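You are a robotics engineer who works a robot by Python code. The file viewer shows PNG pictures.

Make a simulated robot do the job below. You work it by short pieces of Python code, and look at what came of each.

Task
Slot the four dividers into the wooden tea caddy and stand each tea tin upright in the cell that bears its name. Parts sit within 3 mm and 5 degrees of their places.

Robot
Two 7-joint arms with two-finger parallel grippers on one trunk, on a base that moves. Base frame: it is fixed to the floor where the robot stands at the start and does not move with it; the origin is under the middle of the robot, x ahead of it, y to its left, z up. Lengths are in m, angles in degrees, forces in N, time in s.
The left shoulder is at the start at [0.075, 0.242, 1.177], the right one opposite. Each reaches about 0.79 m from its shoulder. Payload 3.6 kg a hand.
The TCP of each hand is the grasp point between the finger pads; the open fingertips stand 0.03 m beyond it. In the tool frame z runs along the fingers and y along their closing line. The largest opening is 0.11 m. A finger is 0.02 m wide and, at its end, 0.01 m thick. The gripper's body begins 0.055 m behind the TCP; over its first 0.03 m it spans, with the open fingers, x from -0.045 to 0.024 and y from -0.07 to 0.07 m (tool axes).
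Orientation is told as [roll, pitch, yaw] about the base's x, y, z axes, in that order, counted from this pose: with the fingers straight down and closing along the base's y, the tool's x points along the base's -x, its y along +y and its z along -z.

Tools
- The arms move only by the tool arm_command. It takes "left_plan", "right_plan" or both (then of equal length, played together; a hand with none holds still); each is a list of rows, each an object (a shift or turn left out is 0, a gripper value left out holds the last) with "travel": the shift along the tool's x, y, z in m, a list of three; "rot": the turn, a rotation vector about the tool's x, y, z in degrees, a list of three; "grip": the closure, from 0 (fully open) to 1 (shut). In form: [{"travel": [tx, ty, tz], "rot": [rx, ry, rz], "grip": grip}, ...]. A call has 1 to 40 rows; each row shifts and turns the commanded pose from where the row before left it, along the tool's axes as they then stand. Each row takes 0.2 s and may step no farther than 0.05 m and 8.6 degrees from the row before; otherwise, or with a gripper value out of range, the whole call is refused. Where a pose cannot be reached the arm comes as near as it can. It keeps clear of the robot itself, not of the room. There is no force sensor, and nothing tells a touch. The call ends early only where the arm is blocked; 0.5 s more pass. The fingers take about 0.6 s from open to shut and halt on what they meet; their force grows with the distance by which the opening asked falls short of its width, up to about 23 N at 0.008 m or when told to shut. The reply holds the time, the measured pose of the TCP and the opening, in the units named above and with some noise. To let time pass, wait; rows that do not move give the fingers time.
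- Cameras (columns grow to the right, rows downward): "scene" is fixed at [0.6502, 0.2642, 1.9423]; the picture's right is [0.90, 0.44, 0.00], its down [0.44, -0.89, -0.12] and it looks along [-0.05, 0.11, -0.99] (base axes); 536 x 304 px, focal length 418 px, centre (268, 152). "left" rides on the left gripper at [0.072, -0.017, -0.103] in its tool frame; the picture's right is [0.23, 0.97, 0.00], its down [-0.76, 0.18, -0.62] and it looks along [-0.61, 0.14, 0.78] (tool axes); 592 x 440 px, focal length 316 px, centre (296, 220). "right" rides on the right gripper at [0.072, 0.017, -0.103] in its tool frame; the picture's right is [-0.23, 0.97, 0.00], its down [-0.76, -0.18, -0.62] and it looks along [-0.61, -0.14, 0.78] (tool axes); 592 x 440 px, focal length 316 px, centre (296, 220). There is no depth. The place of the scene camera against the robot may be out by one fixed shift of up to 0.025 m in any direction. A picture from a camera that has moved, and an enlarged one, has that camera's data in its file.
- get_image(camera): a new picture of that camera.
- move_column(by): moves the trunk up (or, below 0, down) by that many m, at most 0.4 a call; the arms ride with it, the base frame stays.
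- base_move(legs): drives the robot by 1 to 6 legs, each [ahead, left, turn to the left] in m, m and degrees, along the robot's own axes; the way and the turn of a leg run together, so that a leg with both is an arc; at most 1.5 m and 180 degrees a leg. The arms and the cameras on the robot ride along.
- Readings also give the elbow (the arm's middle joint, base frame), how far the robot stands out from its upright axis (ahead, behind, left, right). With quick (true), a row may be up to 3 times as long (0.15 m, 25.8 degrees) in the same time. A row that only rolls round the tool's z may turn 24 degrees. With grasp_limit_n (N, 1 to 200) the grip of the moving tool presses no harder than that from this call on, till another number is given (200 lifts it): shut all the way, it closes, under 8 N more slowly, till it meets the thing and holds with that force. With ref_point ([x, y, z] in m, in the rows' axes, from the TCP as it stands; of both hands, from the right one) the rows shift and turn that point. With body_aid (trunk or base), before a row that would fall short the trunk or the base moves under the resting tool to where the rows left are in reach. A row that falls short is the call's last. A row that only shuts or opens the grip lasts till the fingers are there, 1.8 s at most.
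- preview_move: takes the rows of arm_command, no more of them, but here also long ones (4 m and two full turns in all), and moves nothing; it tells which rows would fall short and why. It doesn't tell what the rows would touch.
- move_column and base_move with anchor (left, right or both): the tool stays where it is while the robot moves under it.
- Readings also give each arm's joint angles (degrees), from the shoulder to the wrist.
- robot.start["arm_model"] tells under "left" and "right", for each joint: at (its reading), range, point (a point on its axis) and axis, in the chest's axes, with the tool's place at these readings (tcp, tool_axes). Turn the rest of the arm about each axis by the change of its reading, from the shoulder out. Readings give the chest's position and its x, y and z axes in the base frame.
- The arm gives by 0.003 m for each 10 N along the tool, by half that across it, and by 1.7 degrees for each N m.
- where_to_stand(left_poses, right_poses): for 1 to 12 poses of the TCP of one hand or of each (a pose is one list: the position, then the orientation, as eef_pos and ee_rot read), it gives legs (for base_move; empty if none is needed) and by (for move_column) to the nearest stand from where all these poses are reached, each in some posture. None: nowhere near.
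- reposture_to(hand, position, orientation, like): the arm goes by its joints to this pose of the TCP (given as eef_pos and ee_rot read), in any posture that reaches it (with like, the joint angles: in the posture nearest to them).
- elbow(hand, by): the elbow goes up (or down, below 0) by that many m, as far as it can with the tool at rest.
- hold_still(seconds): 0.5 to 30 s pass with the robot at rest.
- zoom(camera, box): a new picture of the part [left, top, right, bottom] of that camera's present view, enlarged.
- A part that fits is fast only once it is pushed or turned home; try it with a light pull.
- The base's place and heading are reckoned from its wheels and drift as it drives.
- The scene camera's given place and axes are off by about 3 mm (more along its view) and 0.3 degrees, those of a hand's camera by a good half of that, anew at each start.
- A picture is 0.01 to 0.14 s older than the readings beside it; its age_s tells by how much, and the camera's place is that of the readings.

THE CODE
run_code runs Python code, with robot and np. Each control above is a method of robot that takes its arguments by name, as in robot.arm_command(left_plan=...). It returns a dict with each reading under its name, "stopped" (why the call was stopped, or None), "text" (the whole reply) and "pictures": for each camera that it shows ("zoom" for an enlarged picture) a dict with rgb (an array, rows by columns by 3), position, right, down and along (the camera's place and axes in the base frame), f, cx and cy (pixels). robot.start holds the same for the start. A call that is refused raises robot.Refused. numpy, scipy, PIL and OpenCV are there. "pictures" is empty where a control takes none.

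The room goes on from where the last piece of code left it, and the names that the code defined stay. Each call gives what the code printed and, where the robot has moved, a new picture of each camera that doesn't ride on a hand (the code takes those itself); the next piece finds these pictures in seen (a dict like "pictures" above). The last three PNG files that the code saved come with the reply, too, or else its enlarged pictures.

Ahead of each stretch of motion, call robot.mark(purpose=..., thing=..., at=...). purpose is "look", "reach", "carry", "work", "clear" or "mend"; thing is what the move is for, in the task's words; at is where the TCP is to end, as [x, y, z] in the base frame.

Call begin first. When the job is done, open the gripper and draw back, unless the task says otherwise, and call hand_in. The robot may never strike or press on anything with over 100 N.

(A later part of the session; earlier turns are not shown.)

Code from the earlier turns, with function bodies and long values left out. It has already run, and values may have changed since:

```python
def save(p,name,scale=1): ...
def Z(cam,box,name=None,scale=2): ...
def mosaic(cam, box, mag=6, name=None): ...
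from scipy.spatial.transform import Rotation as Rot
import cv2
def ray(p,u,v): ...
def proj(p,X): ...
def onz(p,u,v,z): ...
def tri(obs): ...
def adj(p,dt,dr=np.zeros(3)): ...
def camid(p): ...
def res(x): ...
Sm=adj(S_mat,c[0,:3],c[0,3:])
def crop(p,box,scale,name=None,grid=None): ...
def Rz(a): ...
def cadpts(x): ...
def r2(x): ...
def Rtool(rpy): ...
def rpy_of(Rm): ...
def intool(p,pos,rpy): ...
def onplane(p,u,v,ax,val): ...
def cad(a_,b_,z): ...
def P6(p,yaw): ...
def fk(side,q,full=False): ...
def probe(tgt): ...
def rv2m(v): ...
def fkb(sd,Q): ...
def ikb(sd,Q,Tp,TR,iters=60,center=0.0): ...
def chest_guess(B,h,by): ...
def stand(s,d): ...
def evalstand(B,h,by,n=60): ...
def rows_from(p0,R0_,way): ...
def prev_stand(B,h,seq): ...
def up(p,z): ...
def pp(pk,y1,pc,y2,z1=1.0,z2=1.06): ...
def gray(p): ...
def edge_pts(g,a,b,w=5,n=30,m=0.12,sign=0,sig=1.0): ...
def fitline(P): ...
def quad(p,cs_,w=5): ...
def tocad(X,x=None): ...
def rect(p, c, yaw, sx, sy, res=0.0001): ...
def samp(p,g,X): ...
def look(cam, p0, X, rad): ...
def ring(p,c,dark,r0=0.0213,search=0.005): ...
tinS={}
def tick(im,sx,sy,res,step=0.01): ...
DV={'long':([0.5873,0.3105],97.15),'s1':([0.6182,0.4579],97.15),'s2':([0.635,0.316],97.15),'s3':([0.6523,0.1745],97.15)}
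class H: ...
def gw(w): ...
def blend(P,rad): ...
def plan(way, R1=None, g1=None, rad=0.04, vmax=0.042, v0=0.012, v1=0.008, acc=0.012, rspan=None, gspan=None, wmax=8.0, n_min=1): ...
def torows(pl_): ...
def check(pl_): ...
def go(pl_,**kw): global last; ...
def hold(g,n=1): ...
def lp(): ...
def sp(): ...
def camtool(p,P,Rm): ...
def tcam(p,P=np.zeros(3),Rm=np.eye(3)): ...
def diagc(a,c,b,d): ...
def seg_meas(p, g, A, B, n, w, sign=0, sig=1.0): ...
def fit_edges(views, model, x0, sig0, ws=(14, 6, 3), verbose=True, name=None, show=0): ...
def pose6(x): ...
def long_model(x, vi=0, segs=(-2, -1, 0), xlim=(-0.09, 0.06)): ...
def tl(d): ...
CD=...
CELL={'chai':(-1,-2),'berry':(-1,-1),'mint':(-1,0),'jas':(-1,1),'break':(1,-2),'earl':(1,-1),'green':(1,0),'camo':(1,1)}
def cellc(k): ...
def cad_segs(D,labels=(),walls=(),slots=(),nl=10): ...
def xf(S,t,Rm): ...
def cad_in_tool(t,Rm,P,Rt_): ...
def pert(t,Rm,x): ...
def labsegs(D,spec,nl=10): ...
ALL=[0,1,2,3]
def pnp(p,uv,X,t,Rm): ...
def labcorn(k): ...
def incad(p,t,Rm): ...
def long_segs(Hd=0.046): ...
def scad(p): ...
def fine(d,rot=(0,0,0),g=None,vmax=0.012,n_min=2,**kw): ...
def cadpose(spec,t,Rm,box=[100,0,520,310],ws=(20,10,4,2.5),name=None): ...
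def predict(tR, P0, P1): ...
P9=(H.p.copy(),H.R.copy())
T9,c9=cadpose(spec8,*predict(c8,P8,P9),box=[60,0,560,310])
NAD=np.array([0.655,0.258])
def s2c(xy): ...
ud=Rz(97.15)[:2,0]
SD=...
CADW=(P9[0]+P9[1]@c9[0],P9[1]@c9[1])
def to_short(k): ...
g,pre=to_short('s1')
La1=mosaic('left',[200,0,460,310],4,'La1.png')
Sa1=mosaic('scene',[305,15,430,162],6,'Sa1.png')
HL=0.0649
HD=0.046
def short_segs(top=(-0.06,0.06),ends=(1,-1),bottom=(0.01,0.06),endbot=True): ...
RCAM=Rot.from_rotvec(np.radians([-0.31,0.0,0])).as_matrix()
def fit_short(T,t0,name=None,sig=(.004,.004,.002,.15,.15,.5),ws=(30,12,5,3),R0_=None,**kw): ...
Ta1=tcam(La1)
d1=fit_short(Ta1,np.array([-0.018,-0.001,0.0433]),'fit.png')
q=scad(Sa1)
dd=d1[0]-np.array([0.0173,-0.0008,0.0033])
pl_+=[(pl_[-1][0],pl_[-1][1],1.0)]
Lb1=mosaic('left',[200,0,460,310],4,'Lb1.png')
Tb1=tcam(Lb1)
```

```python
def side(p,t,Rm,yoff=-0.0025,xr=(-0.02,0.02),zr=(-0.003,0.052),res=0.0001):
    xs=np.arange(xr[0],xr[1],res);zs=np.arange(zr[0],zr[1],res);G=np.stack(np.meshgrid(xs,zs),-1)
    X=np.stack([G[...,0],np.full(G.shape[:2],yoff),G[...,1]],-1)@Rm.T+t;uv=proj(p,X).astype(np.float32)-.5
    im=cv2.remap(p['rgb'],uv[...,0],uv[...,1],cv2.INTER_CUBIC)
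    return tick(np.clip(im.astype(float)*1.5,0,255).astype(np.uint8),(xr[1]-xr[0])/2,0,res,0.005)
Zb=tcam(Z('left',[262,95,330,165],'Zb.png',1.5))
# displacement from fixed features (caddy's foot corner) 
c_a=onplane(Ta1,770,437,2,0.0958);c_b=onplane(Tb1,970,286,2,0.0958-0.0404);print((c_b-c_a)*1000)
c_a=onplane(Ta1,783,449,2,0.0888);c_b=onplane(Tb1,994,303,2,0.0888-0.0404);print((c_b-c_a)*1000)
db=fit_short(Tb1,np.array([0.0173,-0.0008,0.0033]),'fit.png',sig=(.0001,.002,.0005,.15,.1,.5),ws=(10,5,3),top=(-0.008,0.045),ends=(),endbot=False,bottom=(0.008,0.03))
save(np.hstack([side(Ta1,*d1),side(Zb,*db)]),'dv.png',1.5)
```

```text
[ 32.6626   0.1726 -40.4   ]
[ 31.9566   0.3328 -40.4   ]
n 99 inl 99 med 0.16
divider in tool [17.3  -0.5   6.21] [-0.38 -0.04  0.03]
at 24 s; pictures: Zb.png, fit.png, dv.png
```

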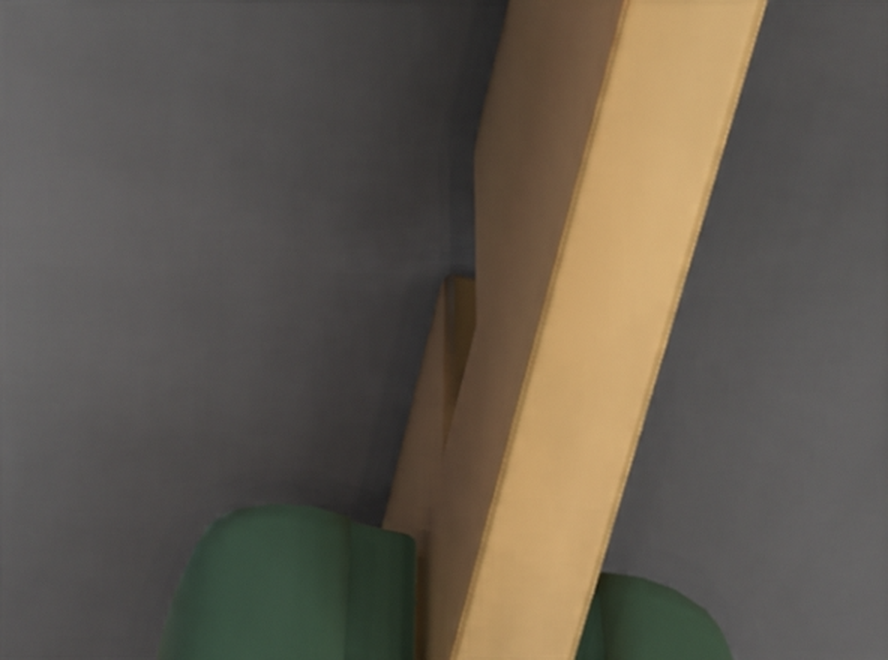

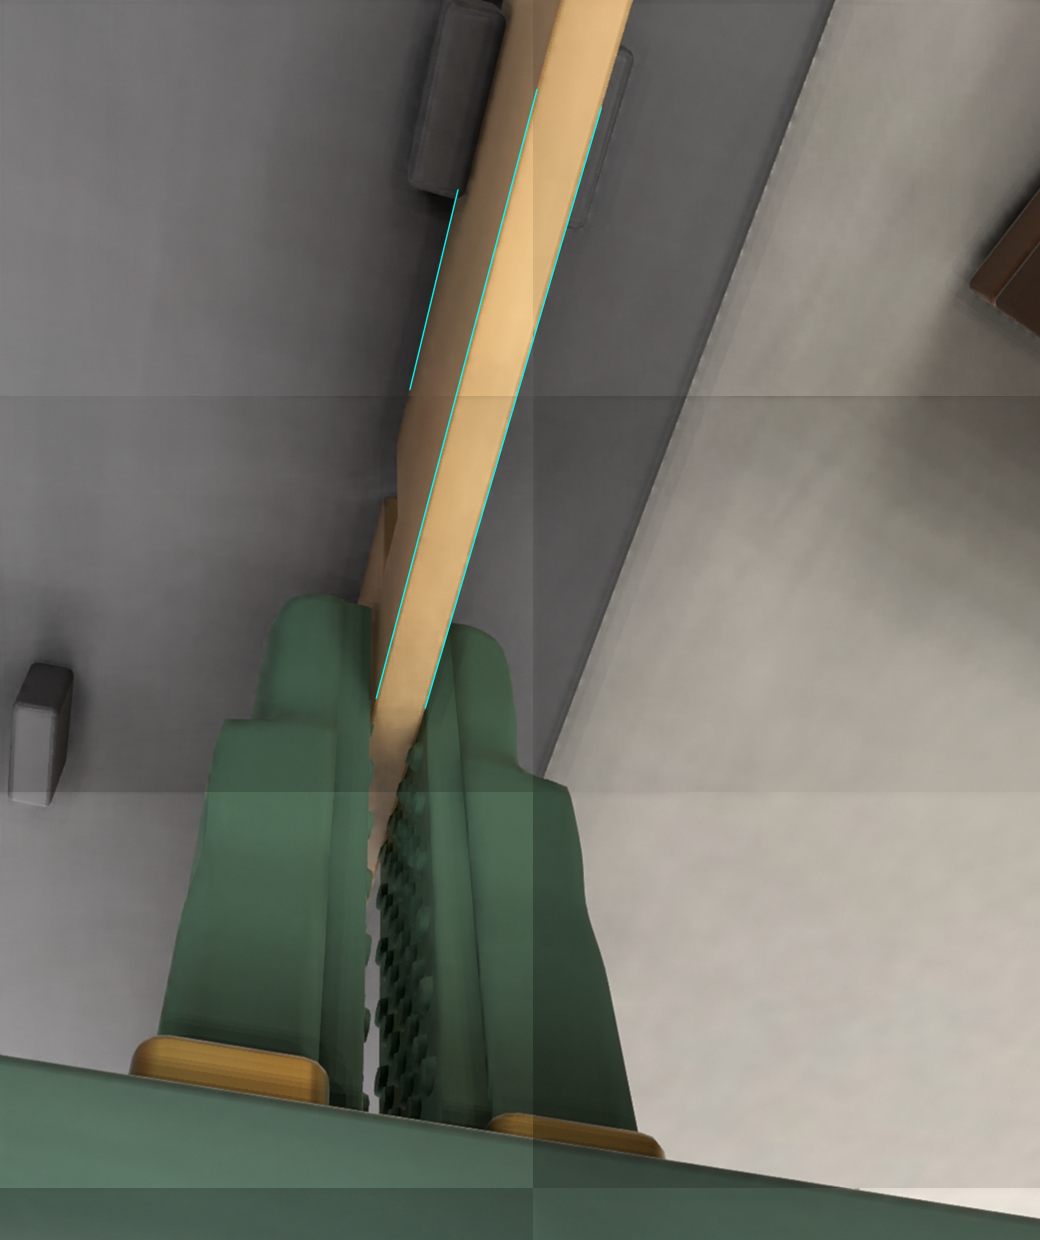

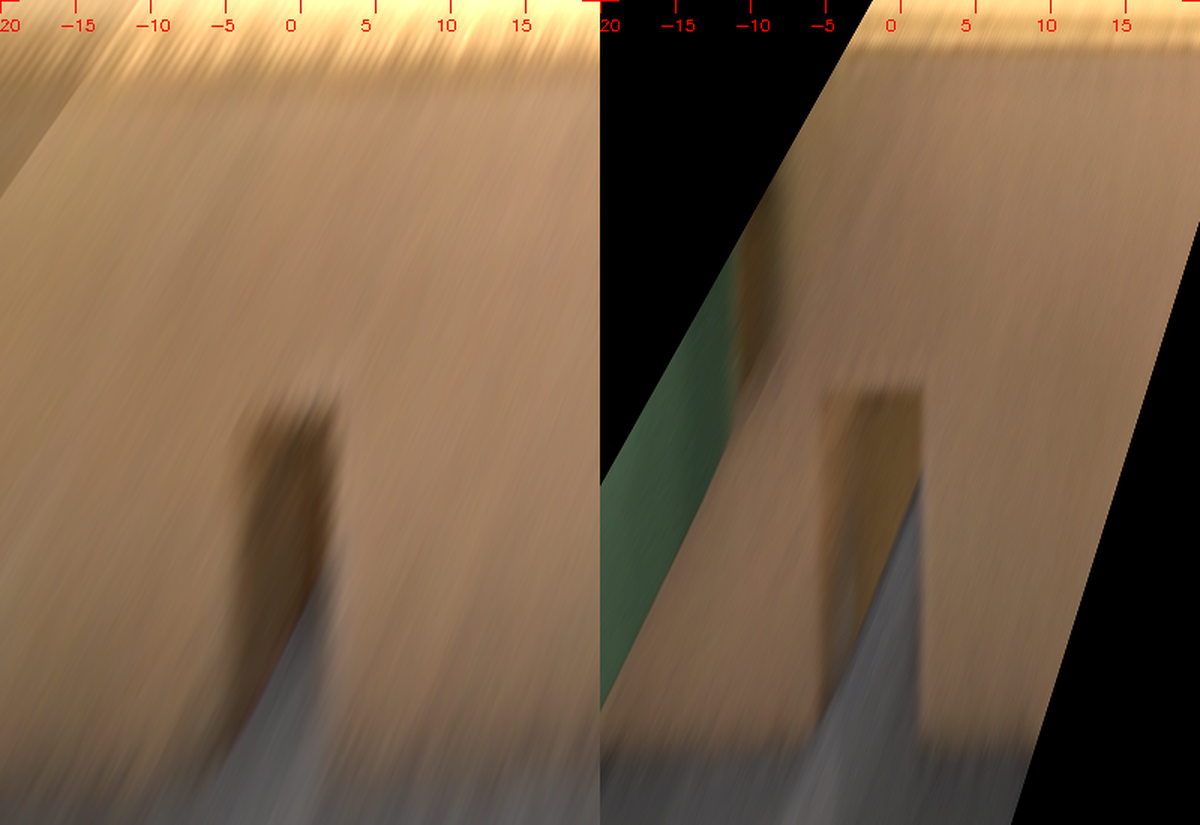

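```python
print(onplane(Zb,461/1.5,277/1.5,2,0.0493)*1000)
def boxpts(lo,hi,st=0.004):
    ax=[np.linspace(l,h,max(2,int((h-l)/st)+2)) for l,h in zip(lo,hi)];G=np.stack(np.meshgrid(*ax,indexing='ij'),-1)
    m=np.ones(G.shape[:3],bool);m[1:-1,1:-1,1:-1]=False;return G[m]
BODY=np.vstack([boxpts((-.025,-.058,-.11),(.025,.057,-.057)),boxpts((-.053,-.017,-.125),(-.02,.015,-.08)),boxpts((.055,-.038,-.135),(.095,.004,-.088)),boxpts((-.05,-.05,-.24),(.05,.05,-.11),0.01)])
def fingers(w):
    o=[]
    for s_ in(-1,1):
        for lo,hi in(((-.0105,0,-.002),(.0095,.0115,.027)),((-.0105,0,-.048),(.0095,.0165,-.002)),((-.0135,0,-.06),(.0135,.018,-.048))):
            P=boxpts(lo,hi,0.003);P[:,1]=s_*(P[:,1]+w/2)-0.0007;o.append(P)
    return np.vstack(o)
def sdbox(P,lo,hi):
    d=np.maximum(np.array(lo)-P,P-np.array(hi));return np.linalg.norm(np.maximum(d,0),axis=1)+np.minimum(d.max(1),0)
def sdcyl(P,c,r_,z0,z1):
    d=np.stack([np.linalg.norm(P[:,:2]-c,axis=1)-r_,np.maximum(z0-P[:,2],P[:,2]-z1)],1);return np.linalg.norm(np.maximum(d,0),axis=1)+np.minimum(d.max(1),0)
CADW=(CADW[0],Rz(-8.2))
TINW={k:s2c(onz(Sm,*uv,0.9323)) for k,uv in tinS.items()};TINZ={k:0.9365 for k in TINW};RT=0.0255
def clear(pl_,load=None,skip=(),wmin=0.004,verbose=True):
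    out={};prev=(H.p,H.R,H.g)
    for i,cur in enumerate(pl_):
        rv=Rot.from_matrix(prev[1].T@cur[1]).as_rotvec()
        for t in(.25,.5,.75,1):
            p=prev[0]+(cur[0]-prev[0])*t;Rm=prev[1]@rv2m(rv*t);w=max(wmin,0.1102*(1-(prev[2]+(cur[2]-prev[2])*t)))
            for nm,Pt in(('body',BODY),('fing',fingers(w)),('load',load)):
                if Pt is None: continue
                W=Pt@Rm.T+p;C=(W-CADW[0])@CADW[1]
                ds={'board':sdbox(C,(-.073,-.1385,-.01),(-.0659,.1385,.1235)).min(),'box':sdbox(C,(-.073,-.1385,-.01),(.073,.1385,.0465)).min()}
                for k,c_ in TINW.items():
                    if k not in skip and np.linalg.norm(c_-p[:2])<0.2: ds[k]=sdcyl(W,c_,RT,0.85,TINZ[k]).min()
                for k,v in ds.items():
                    if (nm,k) not in out or v<out[nm,k][0]: out[nm,k]=(v,i)
        prev=cur
    if verbose: print('clearances:',', '.join(f"{a}-{b} {v*1000:.1f}@{i}" for (a,b),(v,i) in sorted(out.items(),key=lambda kv:kv[1][0]) if v<0.03),'| rows',len(pl_))
    return out
def cw(a_,b_,z): return np.r_[(CADW[0]+CADW[1]@np.array([a_,b_,0]))[:2],z]
LOADS=boxpts((0.017-HL,-.0032,.003),(0.017+HL,.0019,.0495))
tgt=cw(0.0215,0.066,0.9575)
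pl_=plan([up(H.p,1.05),cw(0.03,0.0,1.05),cw(0.028,0.066,1.05),tgt],Rtool([0,0,-8.2]),None,rad=[0.085,0.033,0.033],rspan=(0.07,0.11),v0=0.008,v1=0.005,acc=0.01)
clear(pl_,LOADS)
for p,R_,g_ in pl_: print(((p-CADW[0])@CADW[1]).round(3),p[2].round(3),rpy_of(R_)[2].round(1))
print(check(pl_))
```

```text
[12.9657 -2.0901 49.3   ]
clearances: load-board 5.5@17, load-box 8.7@17, body-board 22.8@0 | rows 18
[-0.114 -0.2    0.059] 0.912 -82.9
[-0.114 -0.2    0.08 ] 0.933 -82.9
[-0.114 -0.2    0.11 ] 0.963 -82.9
[-0.112 -0.197  0.148] 1.001 -78.4
[-0.1   -0.181  0.179] 1.032 -71.0
[-0.084 -0.158  0.193] 1.046 -63.4
[-0.068 -0.136  0.197] 1.05 -55.9
[-0.052 -0.114  0.197] 1.05 -48.3
[-0.036 -0.092  0.197] 1.05 -40.7
[-0.02  -0.07   0.197] 1.05 -33.2
[-0.003 -0.046  0.197] 1.05 -25.6
[ 0.015 -0.02   0.197] 1.05 -18.0
[0.028 0.016 0.197] 1.05 -10.9
[0.028 0.055 0.192] 1.044 -8.2
[0.025 0.066 0.159] 1.012 -8.2
[0.023 0.066 0.132] 0.985 -8.2
[0.022 0.066 0.114] 0.967 -8.2
[0.021 0.066 0.105] 0.958 -8.2
every row is in reach
at 24 s; pictures: scene
```

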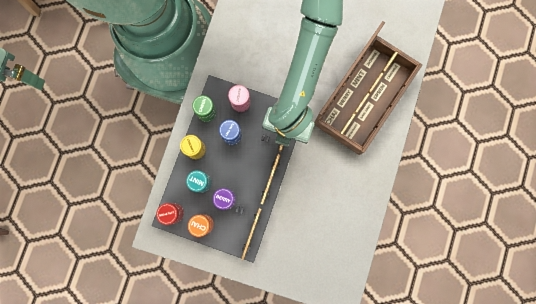

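```python
robot.mark(purpose='carry',thing='first short divider',at=cw(0.016,0.066,0.902).round(4).tolist())
r=go(pl_)
Pc=(H.p.copy(),H.R.copy())
Lc1=mosaic('left',[60,0,560,310],3,'Lc1.png');Sc1=mosaic('scene',[340,30,430,120],8,'Sc1.png')
```

```text
rows 18 t=27.6 pos [0.7923, 0.6867, 0.9578] rot [-0.1, -0.2, -8.4] err(mm) [1.3 0.8 0.3] erot [-0.13 -0.18 -0.2 ] w 0.0038 stopped None
   q [65.4, 118.2, -94.0, 63.5, 143.8, -80.5, 34.9] elbow [0.526, 0.7554, 1.2405] chest [0.0152, 0.5987, 1.1802]
at 28 s; pictures: scene, Lc1.png, Sc1.png
```

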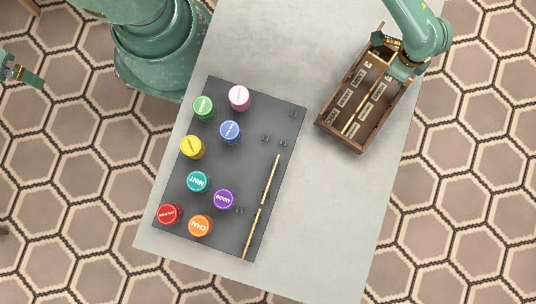

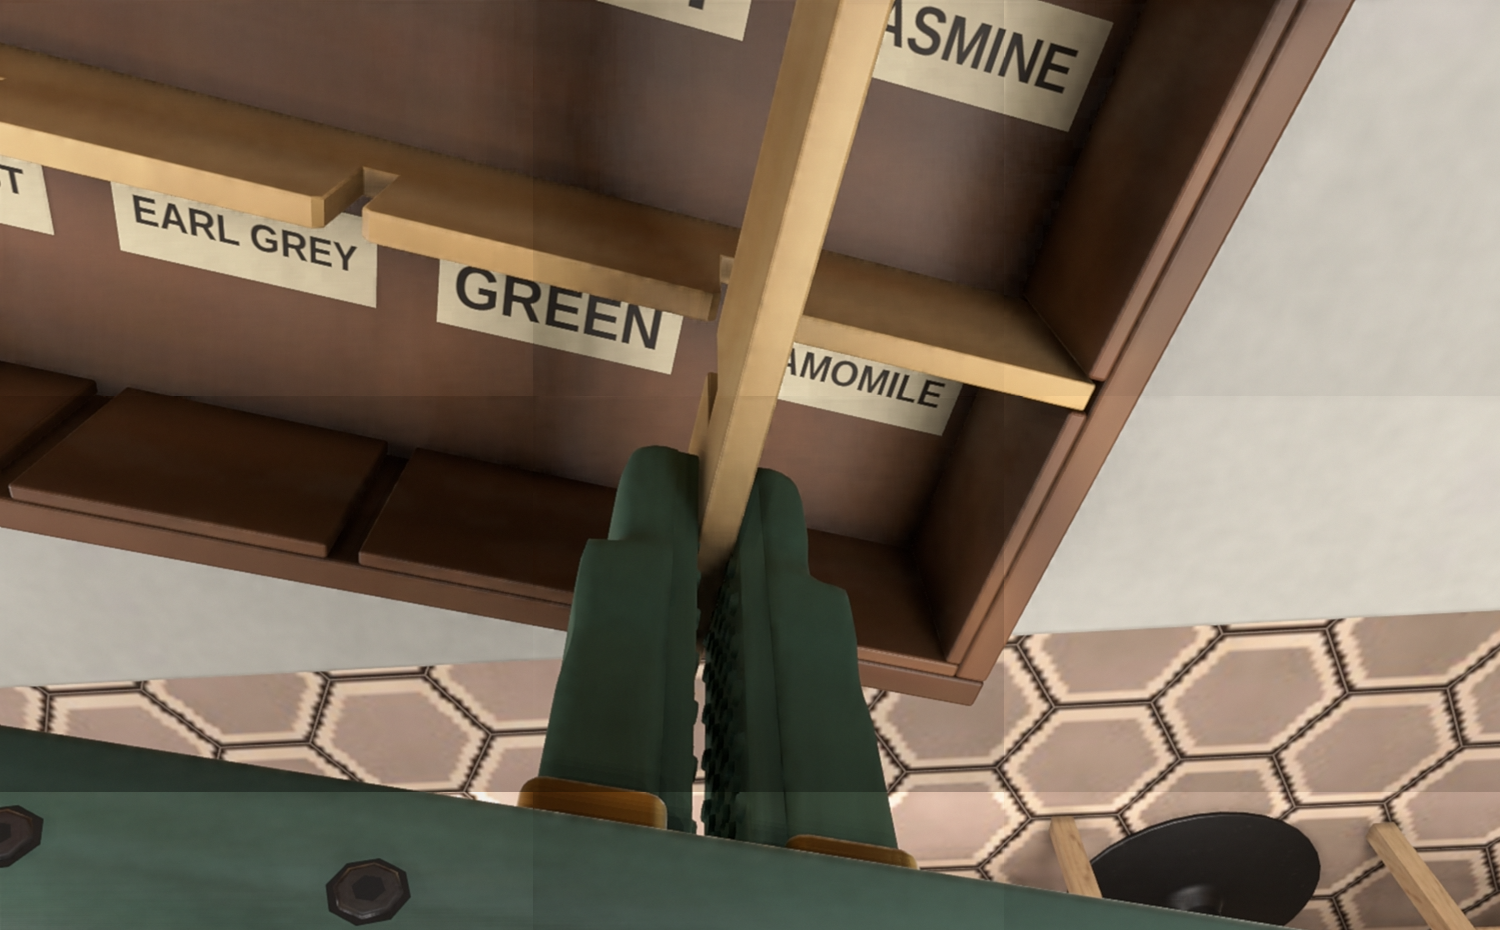

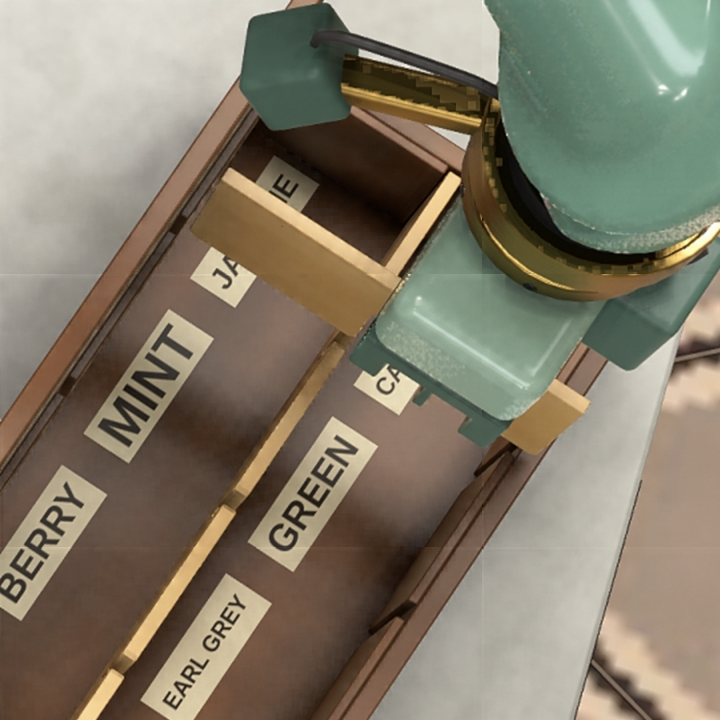

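```python
def rayhit(o,X,lo,hi):
    d=X-o;d=np.where(np.abs(d)<1e-12,1e-12,d);t0=(np.array(lo)-o)/d;t1=(np.array(hi)-o)/d
    tn=np.minimum(t0,t1).max(1);tf=np.maximum(t0,t1).min(1);return (tn<tf)&(tn<0.999)&(tf>0)
def raycyl(o,X,c,r_,z1):
    ts=np.linspace(0.3,0.995,140);P=o+(X-o)[:,None]*ts[None,:,None];return ((np.linalg.norm(P[...,:2]-c[:2],axis=2)<r_)&(P[...,2]<z1)).any(1)
STATE=dict(long=True,shorts=[],tins=[])
def visible(S,T,tR,toolboxes,m=0.0012):
    out=[];t,Rm=tR;oc=Rm.T@(T['position']-t);Hh,Ww=T['rgb'].shape[:2]
    cb=[((-.0025-m,-.13,-.001),(.0025+m,.13,.046+m))]+[((-.065,b_-.0025-m,-.001),(.065,b_+.0025+m,.046+m)) for b_ in STATE['shorts']]
    cb+=[((-.073,-.139,0),(-.0659,.139,.124)),((-.073,-.139,0),(-.0632,.139,.0455)),((.0632,-.139,0),(.0725,.139,.0455)),((-.0725,-.1378,0),(.0725,-.128,.0455)),((-.0725,.128,0),(.0725,.1378,.0455))]
    for A,B,n,br in S:
        ts=np.linspace(0,1,41);X=A+(B-A)*ts[:,None];Xt=X@Rm.T+t;ok=np.ones(len(X),bool)
        for lo,hi in cb: ok&=~rayhit(oc,X,lo,hi)
        for k in STATE['tins']: ok&=~raycyl(oc,X,cellc(k),RT+0.003,0.089)
        for bx in toolboxes:
            if len(bx)==2: ok&=~rayhit(T['position'],Xt,*bx)
            else: ok&=~raycyl(T['position']*[1,1,-1],Xt*[1,1,-1],*bx) if False else ~tincover(T['position'],Xt,*bx)
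        uv=proj(T,Xt);ok&=(uv[:,0]>8)&(uv[:,0]<Ww-8)&(uv[:,1]>8)&(uv[:,1]<Hh-8)&((Xt-T['position'])@T['along']>0.01)
        i=0
        while i<len(ok):
            if ok[i]:
                j=i
                while j+1<len(ok) and ok[j+1]: j+=1
                if j-i>=4: out.append((X[i],X[j],max(3,int(n*(j-i)/40)),br))
                i=j
            i+=1
    return out
def tincover(o,X,c,r_,zz):
    ts=np.linspace(0.2,1,160);P=o+(X-o)[:,None]*ts[None,:,None];return ((np.linalg.norm(P[...,:2]-c[:2],axis=2)<r_)&(P[...,2]>zz[0])&(P[...,2]<zz[1])).any(1)
def handboxes(w): return [((-.03,-.06,-.1),(.0235,.06,-.056)),((-.012,w/2-.002,-.06),(.0115,w/2+.018,.028)),((-.012,-w/2-.019,-.06),(.0115,-w/2+.001,.028))]
def allsegs():
    V=lambda *a:np.array(a,float);h=CD['h'];ao,bo=CD['ao'],CD['bo']
    S=labsegs(CD,{k:ALL for k in CELL},12)
    W=[(V(ao,-.135,h),V(ao,.135,h),60,V(.2,0,h)),(V(-.06,bo,h),V(.07,bo,h),40,V(0,.3,h)),(V(-.06,-bo,h),V(.07,-bo,h),40,V(0,-.3,h))]
    return S,W
def fitcad(T,tR,boxes,walls=True,ws=(16,8,4,2.5),name=None,tilt=0.3):
    S,W=allsegs();S=S+W if walls else S
    for w_ in (ws[:2],ws[2:]):
        Sv=visible(S,T,tR,boxes)
        x=fit_edges([T],lambda x,vi:xf(Sv,*pert(*tR,x)),np.zeros(6),[.005,.005,.005,tilt,tilt,.5],ws=w_,name=name,verbose=w_==ws[2:]);tR=pert(*tR,x)
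    return tR
def cad_now(): return cad_in_tool(CADW[0],CADW[1],H.p,H.R)
Tc1=tcam(Lc1);BX=handboxes(0.004)+[((-.05,-.0045,.002),(.083,.003,.0505))]
cc=fitcad(Tc1,cad_now(),BX,walls=False,ws=(24,10,4,2.5));print(cc[0]*1000,cc[1])
cc2=fitcad(Tc1,cc,BX,walls=True,ws=(4,3,3,2.5),name='fit.png');print(cc2[0]*1000,cc2[1])
VI,SI,e=fit_edges.res;print([ (int(s_),round(float(np.median(e[SI==s_])),2)) for s_ in np.unique(SI)])
db=fit_short(Tc1,np.array([0.016,-0.0008,0.0033]),sig=(.0001,.002,.00005,.15,.05,.5),ws=(10,5,3),top=(-0.008,0.045),ends=(),endbot=False,bottom=(0.008,0.045))
for xx in(HL,0,-HL): print((cc[1].T@(db[0]+db[1]@np.array([xx,0,HD])-cc[0])*1000).round(2))
q=scad(Sc1)
for uv,z in [((191,230),0.0555),((537,458),0.0555),((222,179),0.1015),((229,168),0.1015),((583,412),0.1015),((590,402),0.1015)]: print(onz(q,*uv,z)*1000)
```

```text
n 158 inl 158 med 0.06
[ 20.6429 -64.5671 104.6234] [[-1.      0.0002 -0.0004]
 [ 0.0002  1.     -0.0052]
 [ 0.0004 -0.0052 -1.    ]]
n 213 inl 195 med 0.12
[ 20.6607 -64.5404 104.4783] [[-1.      0.0002 -0.0018]
 [ 0.0002  1.     -0.0047]
 [ 0.0018 -0.0047 -1.    ]]
[(0, 0.02), (1, -0.32), (2, -0.23), (3, 0.01), (4, -0.37), (5, 0.14), (6, 0.05), (7, 0.47), (8, 0.11), (9, -0.14), (10, 0.27), (11, 0.09), (12, -0.25), (13, -0.07), (14, -0.23), (15, -1.04), (16, 0.09)]
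n 98 inl 63 med 0.29
divider in tool [16.   -0.89  3.32] [-0.28 -0.01  0.04]
[-60.26  64.25  54.94]
[ 4.64 64.19 54.97]
[69.54 64.13 55.01]
[-59.9179  61.8525  55.5   ]
[70.4594 61.3211 55.5   ]
[-60.4956  60.9665 101.5   ]
[-60.6368  65.0992 101.5   ]
[ 68.8341  61.5459 101.5   ]
[ 68.9139  65.3779 101.5   ]
at 28 s; pictures: fit.png
```

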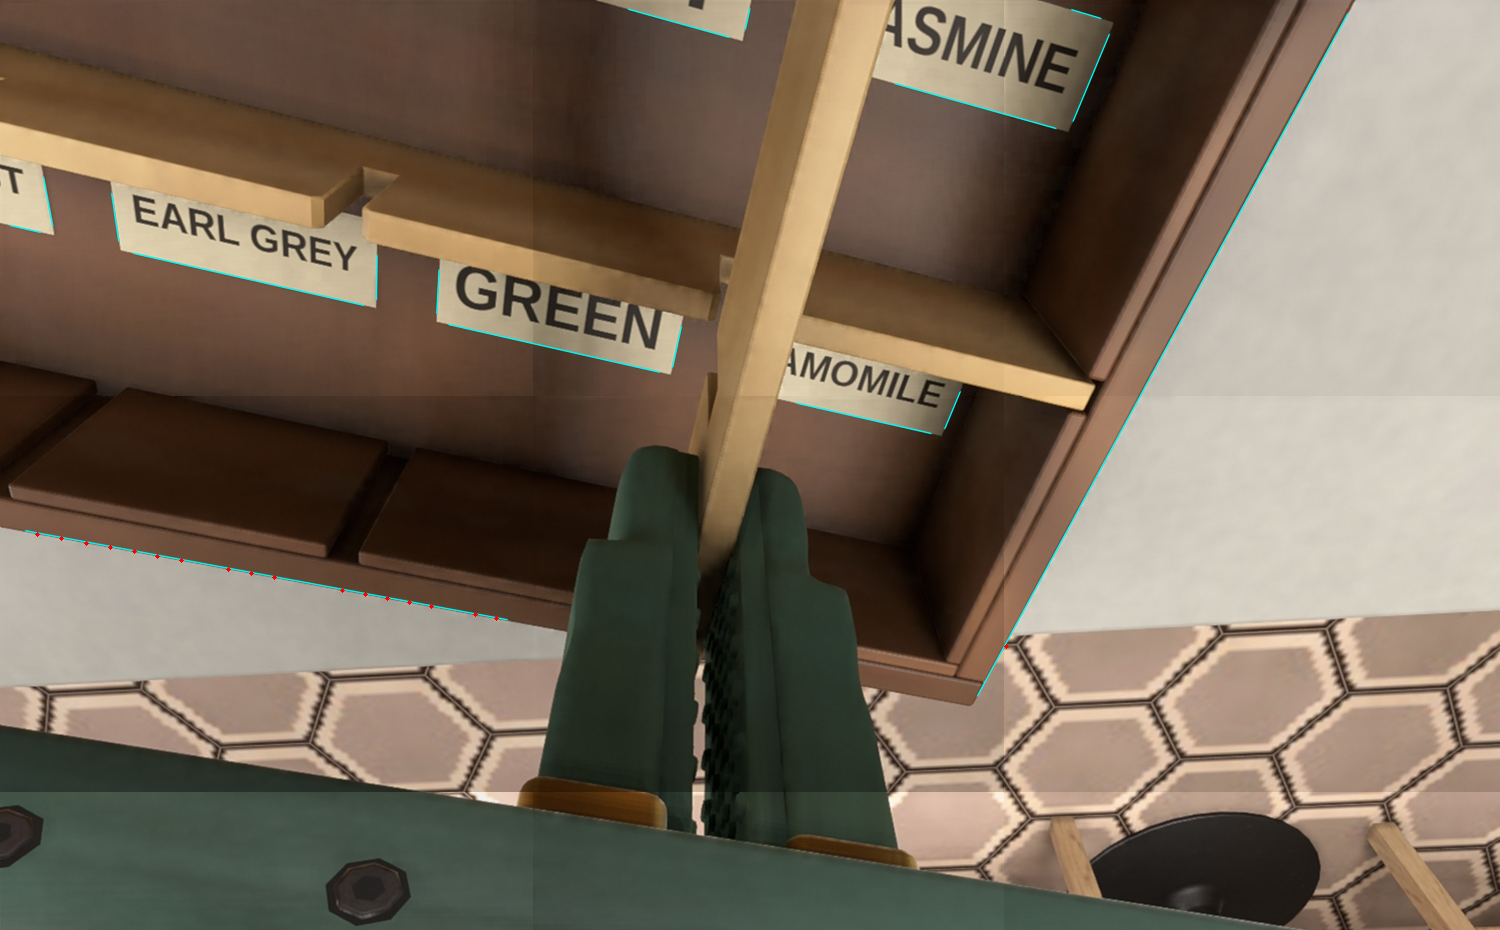

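```python
Vc=incad(Tc1,*cc);save(tick(rect(Vc,[0,0.065,0.046],90,0.08,0.01,0.0001),0.08,0.01,0.0001),'dv.png')
def report(cc,db):
    o=np.array([cc[1].T@(db[0]+db[1]@np.array([xx,0,HD])-cc[0]) for xx in(HL,0,-HL)]);print('near/mid/far (a,b,z)',(o*1000).round(2).tolist());return o
def correct(cc,o,target):
    d=cc[1]@(np.array(target)-o[1]);yaw=np.degrees((o[2,1]-o[0,1])/(2*HL))  # turn of the divider about the caddy's up axis
    return d,(0,0,yaw)
o=report(cc,db);d,ro=correct(cc,o,[0.00015,0.0653,0.0498]);print(d*1000,ro)
Pprev=(H.p.copy(),H.R.copy())
r=go(fine(d,ro))
def remeasure(cc,Pprev,name=None):
    m=mosaic('left',[60,0,560,310],3,name);T=tcam(m)
    c_=fitcad(T,predict(cc,Pprev,(H.p,H.R)),BX,walls=False,ws=(16,8,4,2.5));return T,c_
Tc,cc=remeasure(cc,Pprev,'Lc.png');o=report(cc,db)
Sc2=mosaic('scene',[355,45,420,95],12,'Sc2.png')
```

```text
near/mid/far (a,b,z) [[-60.26, 64.25, 54.94], [4.64, 64.19, 54.97], [69.54, 64.13, 55.01]]
[4.4926 1.1398 5.165 ] (0, 0, np.float64(-0.05269078693679162))
rows 2 t=28.4 pos [0.787, 0.6897, 0.9553] rot [0.0, -0.1, -8.4] err(mm) [0.3 2.  3. ] erot [-0.01 -0.1  -0.25] w 0.0038 stopped None
   q [65.6, 119.0, -95.1, 65.3, 143.3, -79.1, 34.9] elbow [0.5216, 0.761, 1.2453] chest [0.0146, 0.5979, 1.1801]
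n 168 inl 168 med 0.06
near/mid/far (a,b,z) [[-65.31, 65.86, 50.56], [-0.41, 65.87, 50.52], [64.49, 65.88, 50.47]]
at 28 s; pictures: scene, dv.png, Lc.png, Sc2.png
```

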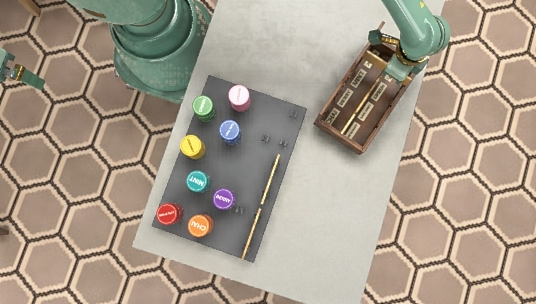

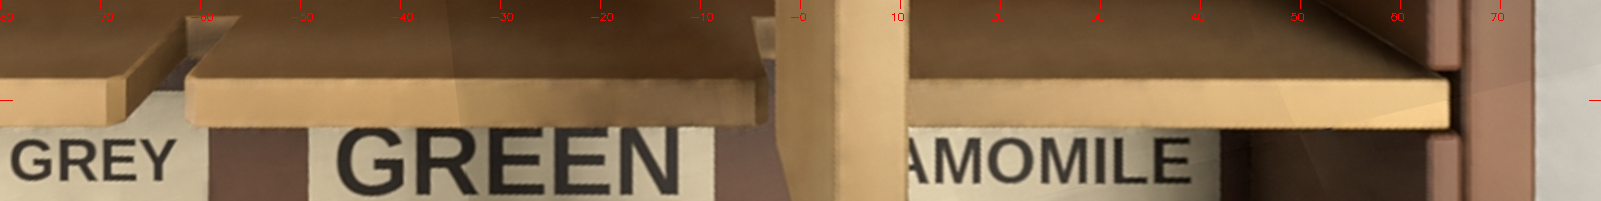

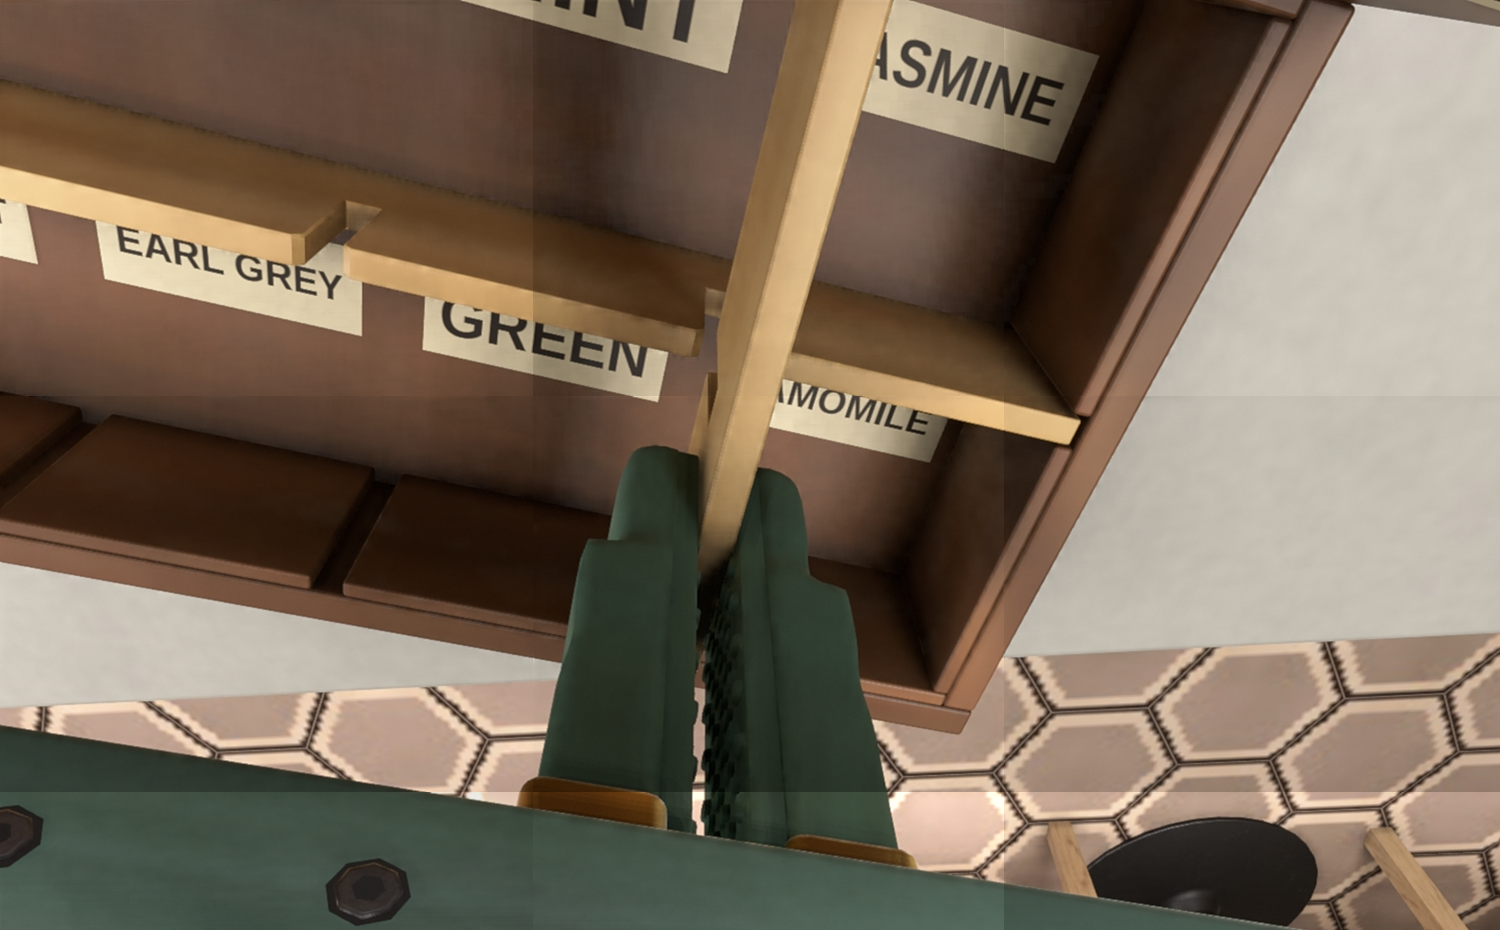

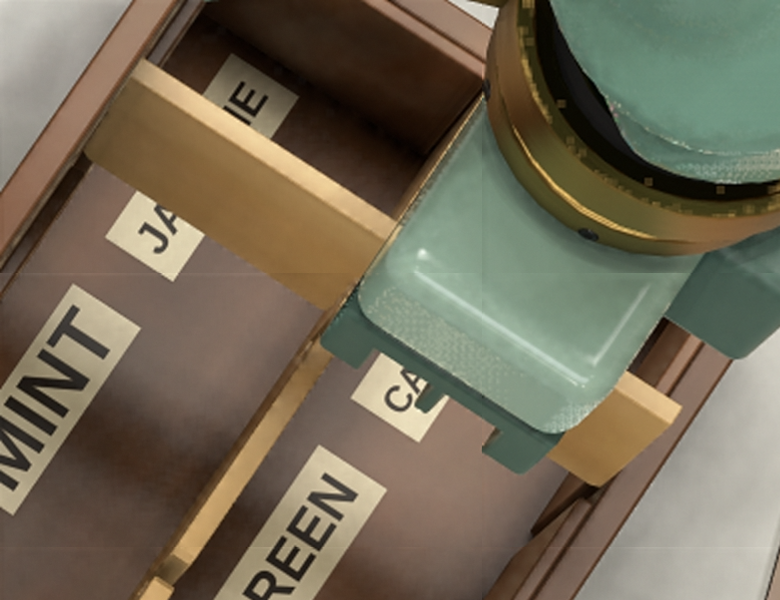

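```python
def trim_down(d,ro,vmax=0.006,n_min=3):
    # sideways trim in the first row, then straight down
    pl_=fine(d,ro,vmax=vmax,n_min=n_min);lat=np.array([d[0],d[1],0])
    return [(p+H.R@lat*(1-((p-H.p)@H.R[:,2])/d[2]),pl_[-1][1],g) for p,R_,g in pl_]
d,ro=correct(cc,o,[0.0002,0.06515,0.0405]);print(d*1000,ro)
Pprev=(H.p.copy(),H.R.copy())
r=go(trim_down(d,ro))
Tc,cc=remeasure(cc,Pprev,'Lc.png');o=report(cc,db)
print(onplane(Tc,709,374,2,0.0493)*1000)
Sc2=mosaic('scene',[355,45,420,95],12,'Sc2.png')
```

```text
[-0.6168 -0.6734 10.0216] (0, 0, np.float64(0.006304271010213161))
rows 3 t=29.2 pos [0.7872, 0.6878, 0.9446] rot [0.0, -0.1, -8.4] err(mm) [0.  0.9 2.3] erot [-0.01 -0.1  -0.25] w 0.0038 stopped None
   q [66.3, 118.2, -96.6, 65.2, 142.9, -77.6, 34.4] elbow [0.529, 0.7609, 1.2401] chest [0.0145, 0.598, 1.1801]
n 172 inl 172 med 0.06
near/mid/far (a,b,z) [[-65.39, 64.63, 40.8], [-0.49, 64.48, 40.7], [64.41, 64.32, 40.59]]
[12.6503 -2.7661 49.3   ]
at 29 s; pictures: scene, Lc.png, Sc2.png
```

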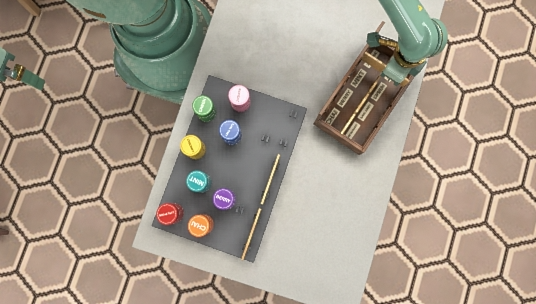

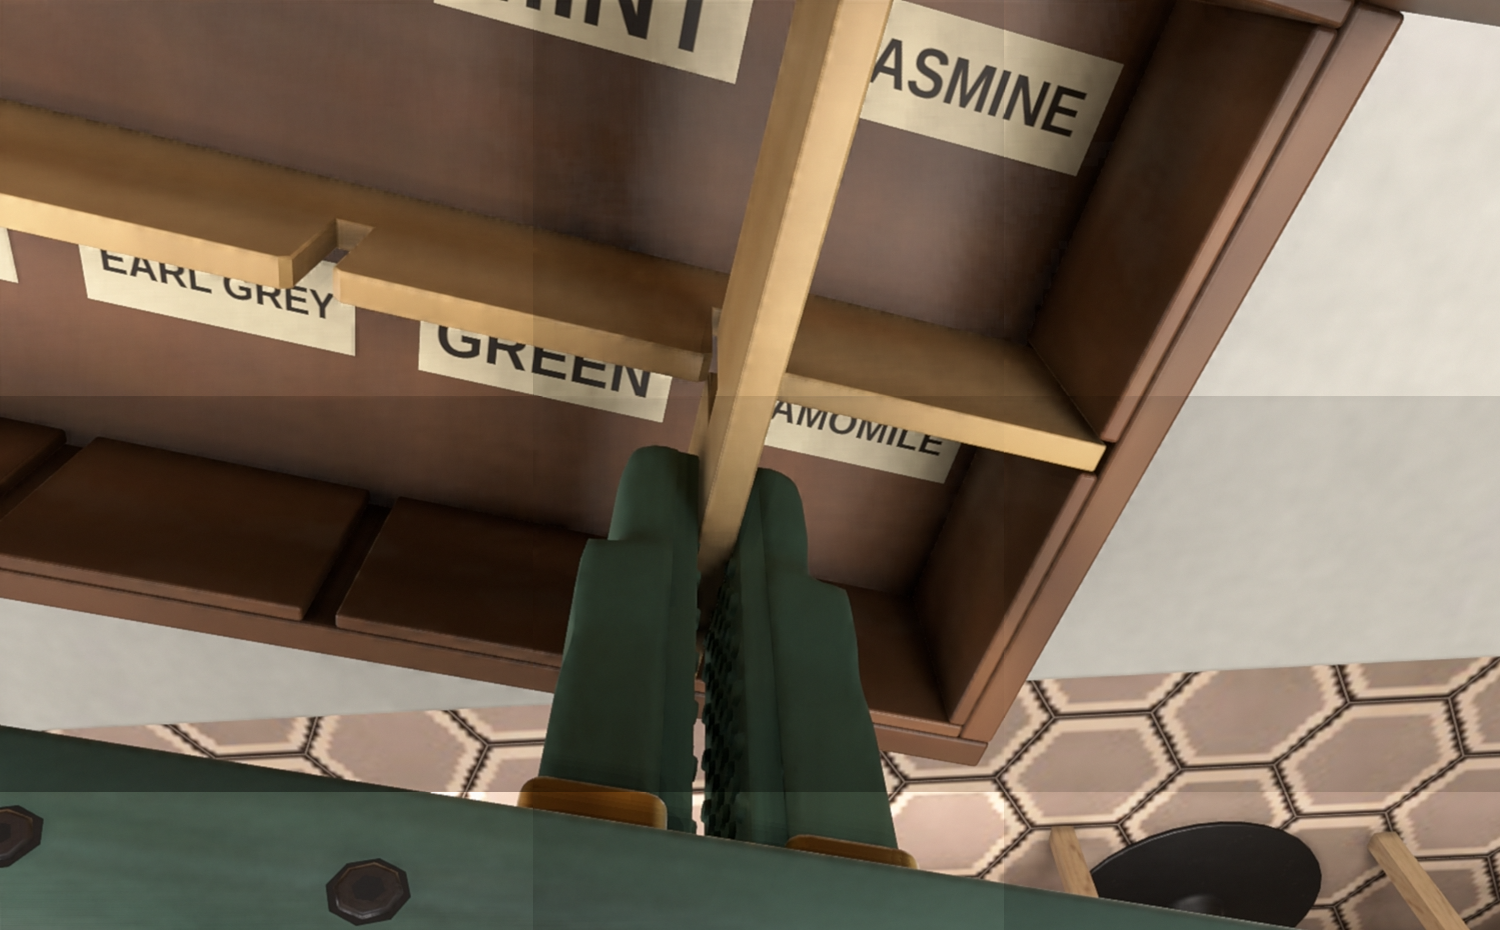

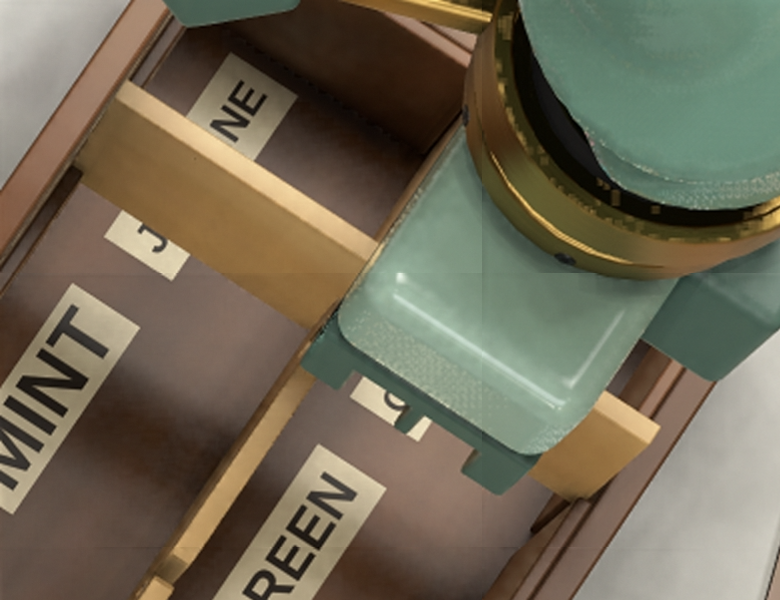

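```python
d,ro=correct(cc,o,[0.0001,0.0649,-0.0015]);print(d*1000,ro)
Pprev=(H.p.copy(),H.R.copy())
r=go(fine(d,(0,0,ro[2]*0.5),vmax=0.012))
Tc,cc=remeasure(cc,Pprev,'Lc.png');o=report(cc,db)
Sc2=mosaic('scene',[355,45,420,95],12,'Sc2.png')
```

```text
[-0.6575  0.5996 42.1934] (0, 0, np.float64(-0.13502345127279283))
rows 5 t=30.5 pos [0.787, 0.6877, 0.9043] rot [0.0, -0.2, -8.4] err(mm) [-0.9  0.3  4.2] erot [-0.03 -0.2  -0.31] w 0.0038 stopped None
   q [69.9, 114.5, -104.9, 62.8, 142.8, -71.4, 30.8] elbow [0.5337, 0.7505, 1.221] chest [0.0132, 0.5987, 1.1805]
n 133 inl 133 med 0.1
near/mid/far (a,b,z) [[-65.19, 65.06, 0.66], [-0.29, 64.92, 0.71], [64.61, 64.78, 0.76]]
at 31 s; pictures: scene, Lc.png, Sc2.png
```

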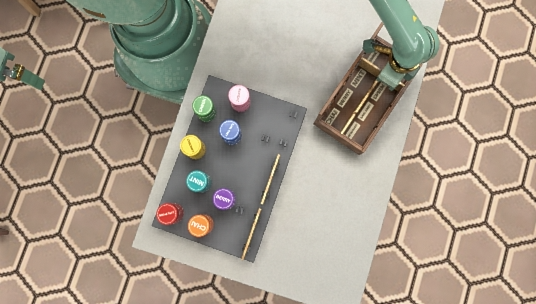

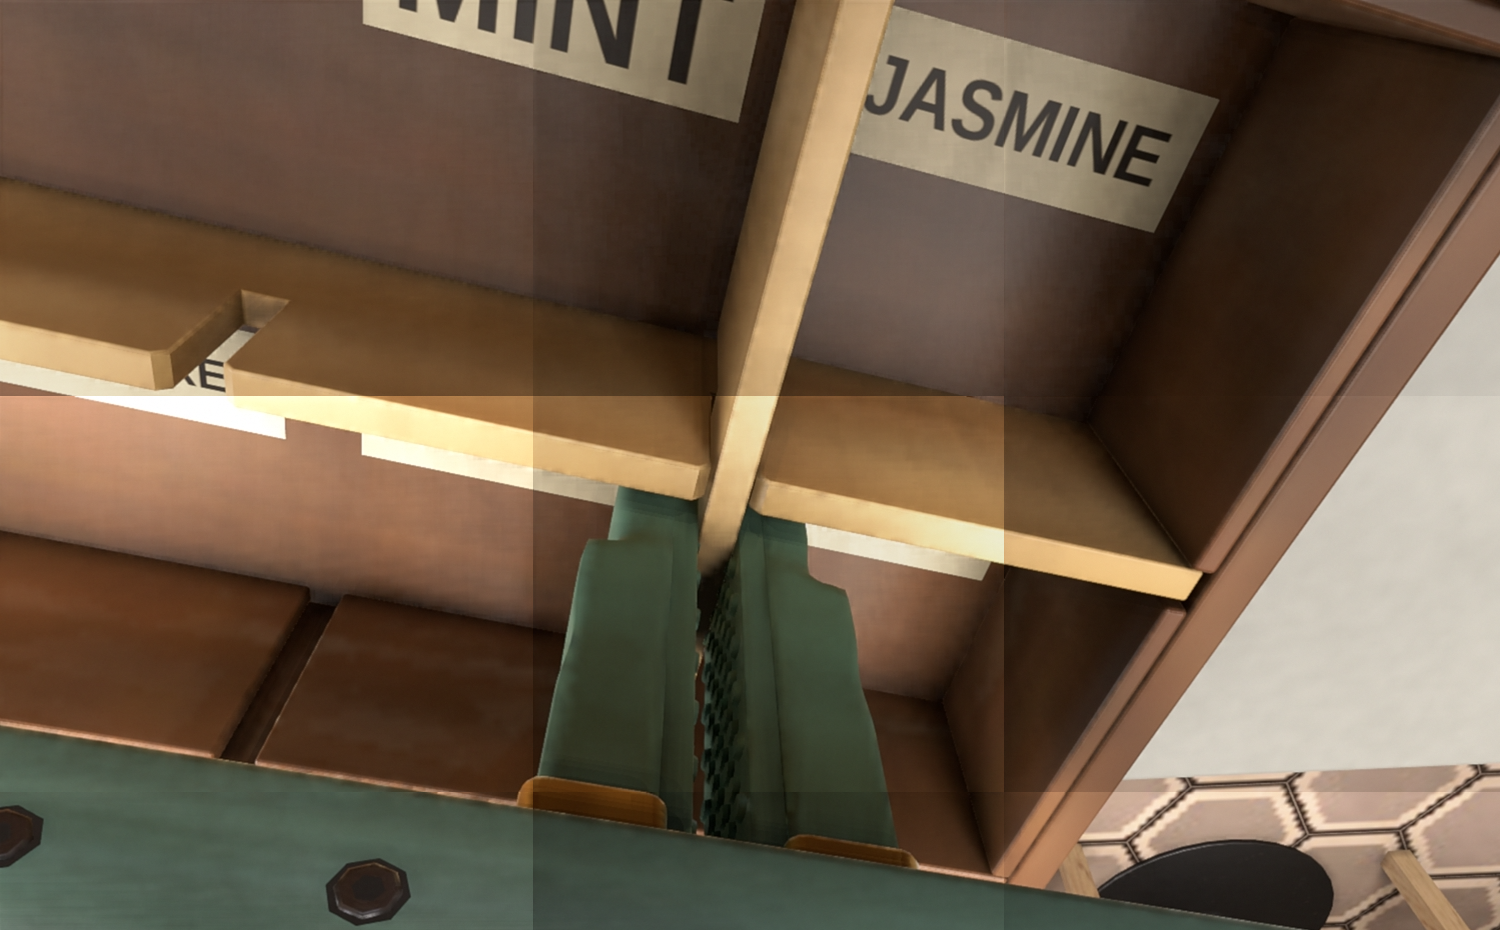

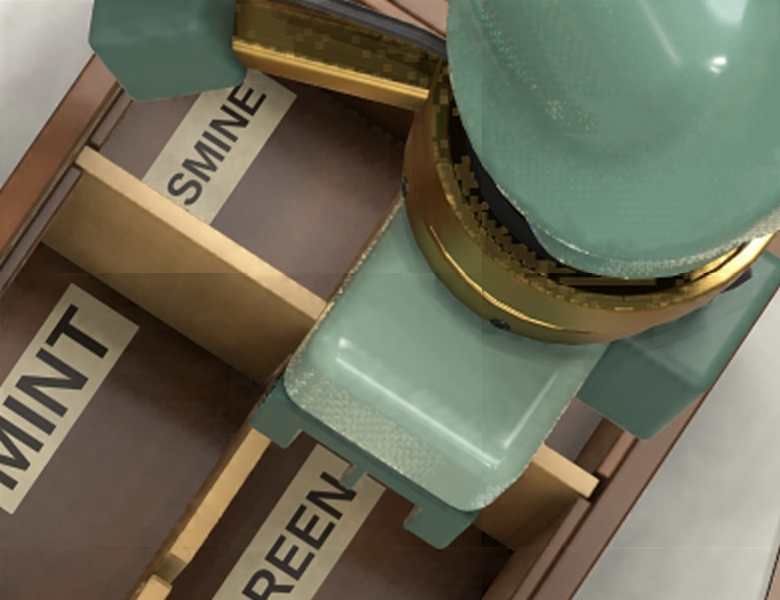

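```python
CADW2=(H.p+H.R@cc[0],H.R@cc[1]);print(CADW2[0])
STATE['shorts']=[0.065]
def next_short(k,nm):
    g=np.r_[SD[k]-0.0173*ud,0.9003];pre=g+[0,0,0.04]
    robot.mark(purpose='clear',thing='short divider',at=[float(H.p[0]),float(H.p[1]),1.0])
    go(hold(gw(0.018)))
    pl_=plan([up(H.p,1.03),up(pre,1.03),pre],Rtool([0,0,-82.9]),gw(0.04),rad=[0.05,0.07],rspan=(0.075,0.04),gspan=(0.1,0.05),v0=0.012,v1=0.004)
    o=clear(pl_)
    assert min(v for (a_,b_),(v,i) in o.items() if b_!='box')>0.008
    robot.mark(purpose='reach',thing=nm,at=g.round(4).tolist())
    go(pl_)
    T=tcam(mosaic('left',[200,0,460,310],4))
    return T,fit_short(T,np.array([0.0173,-0.001,0.0436]),'fit.png',sig=(.004,.004,.0002,.15,.15,.5),top=(-0.06,0.04),ends=(-1,),endbot=False,bottom=(0.008,0.025))
Ta2,d2=next_short('s2','second short divider')
Sa2=mosaic('scene',[305,15,430,162],6,'Sa2.png')
```

```text
[0.7632 0.6247 0.8498]
rows 1 t=31.3 pos [0.7872, 0.6871, 0.901] rot [0.0, -0.1, -8.4] err(mm) [-0.7 -0.3  0.9] erot [-0.01 -0.1  -0.31] w 0.0181 stopped None
   q [70.0, 114.4, -105.2, 62.9, 142.7, -71.1, 30.8] elbow [0.535, 0.7535, 1.2191] chest [0.0142, 0.5982, 1.1798]
clearances: fing-box -21.8@0, body-board 16.2@0 | rows 17
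rows 17 t=35.0 pos [0.6329, 0.2967, 0.942] rot [0.1, -0.1, -82.7] err(mm) [-1.8 -1.1  1.7] erot [-0.09 -0.11  0.2 ] w 0.0402 stopped None
   q [46.7, 73.7, -31.4, 80.8, 115.3, -117.2, 37.7] elbow [0.5602, 0.5781, 1.1135] chest [0.0145, 0.5971, 1.1802]
n 112 inl 86 med 0.54
divider in tool [19.33  2.78 43.96] [-0.57  0.02  0.38]
at 35 s; pictures: scene, fit.png, Sa2.png
```

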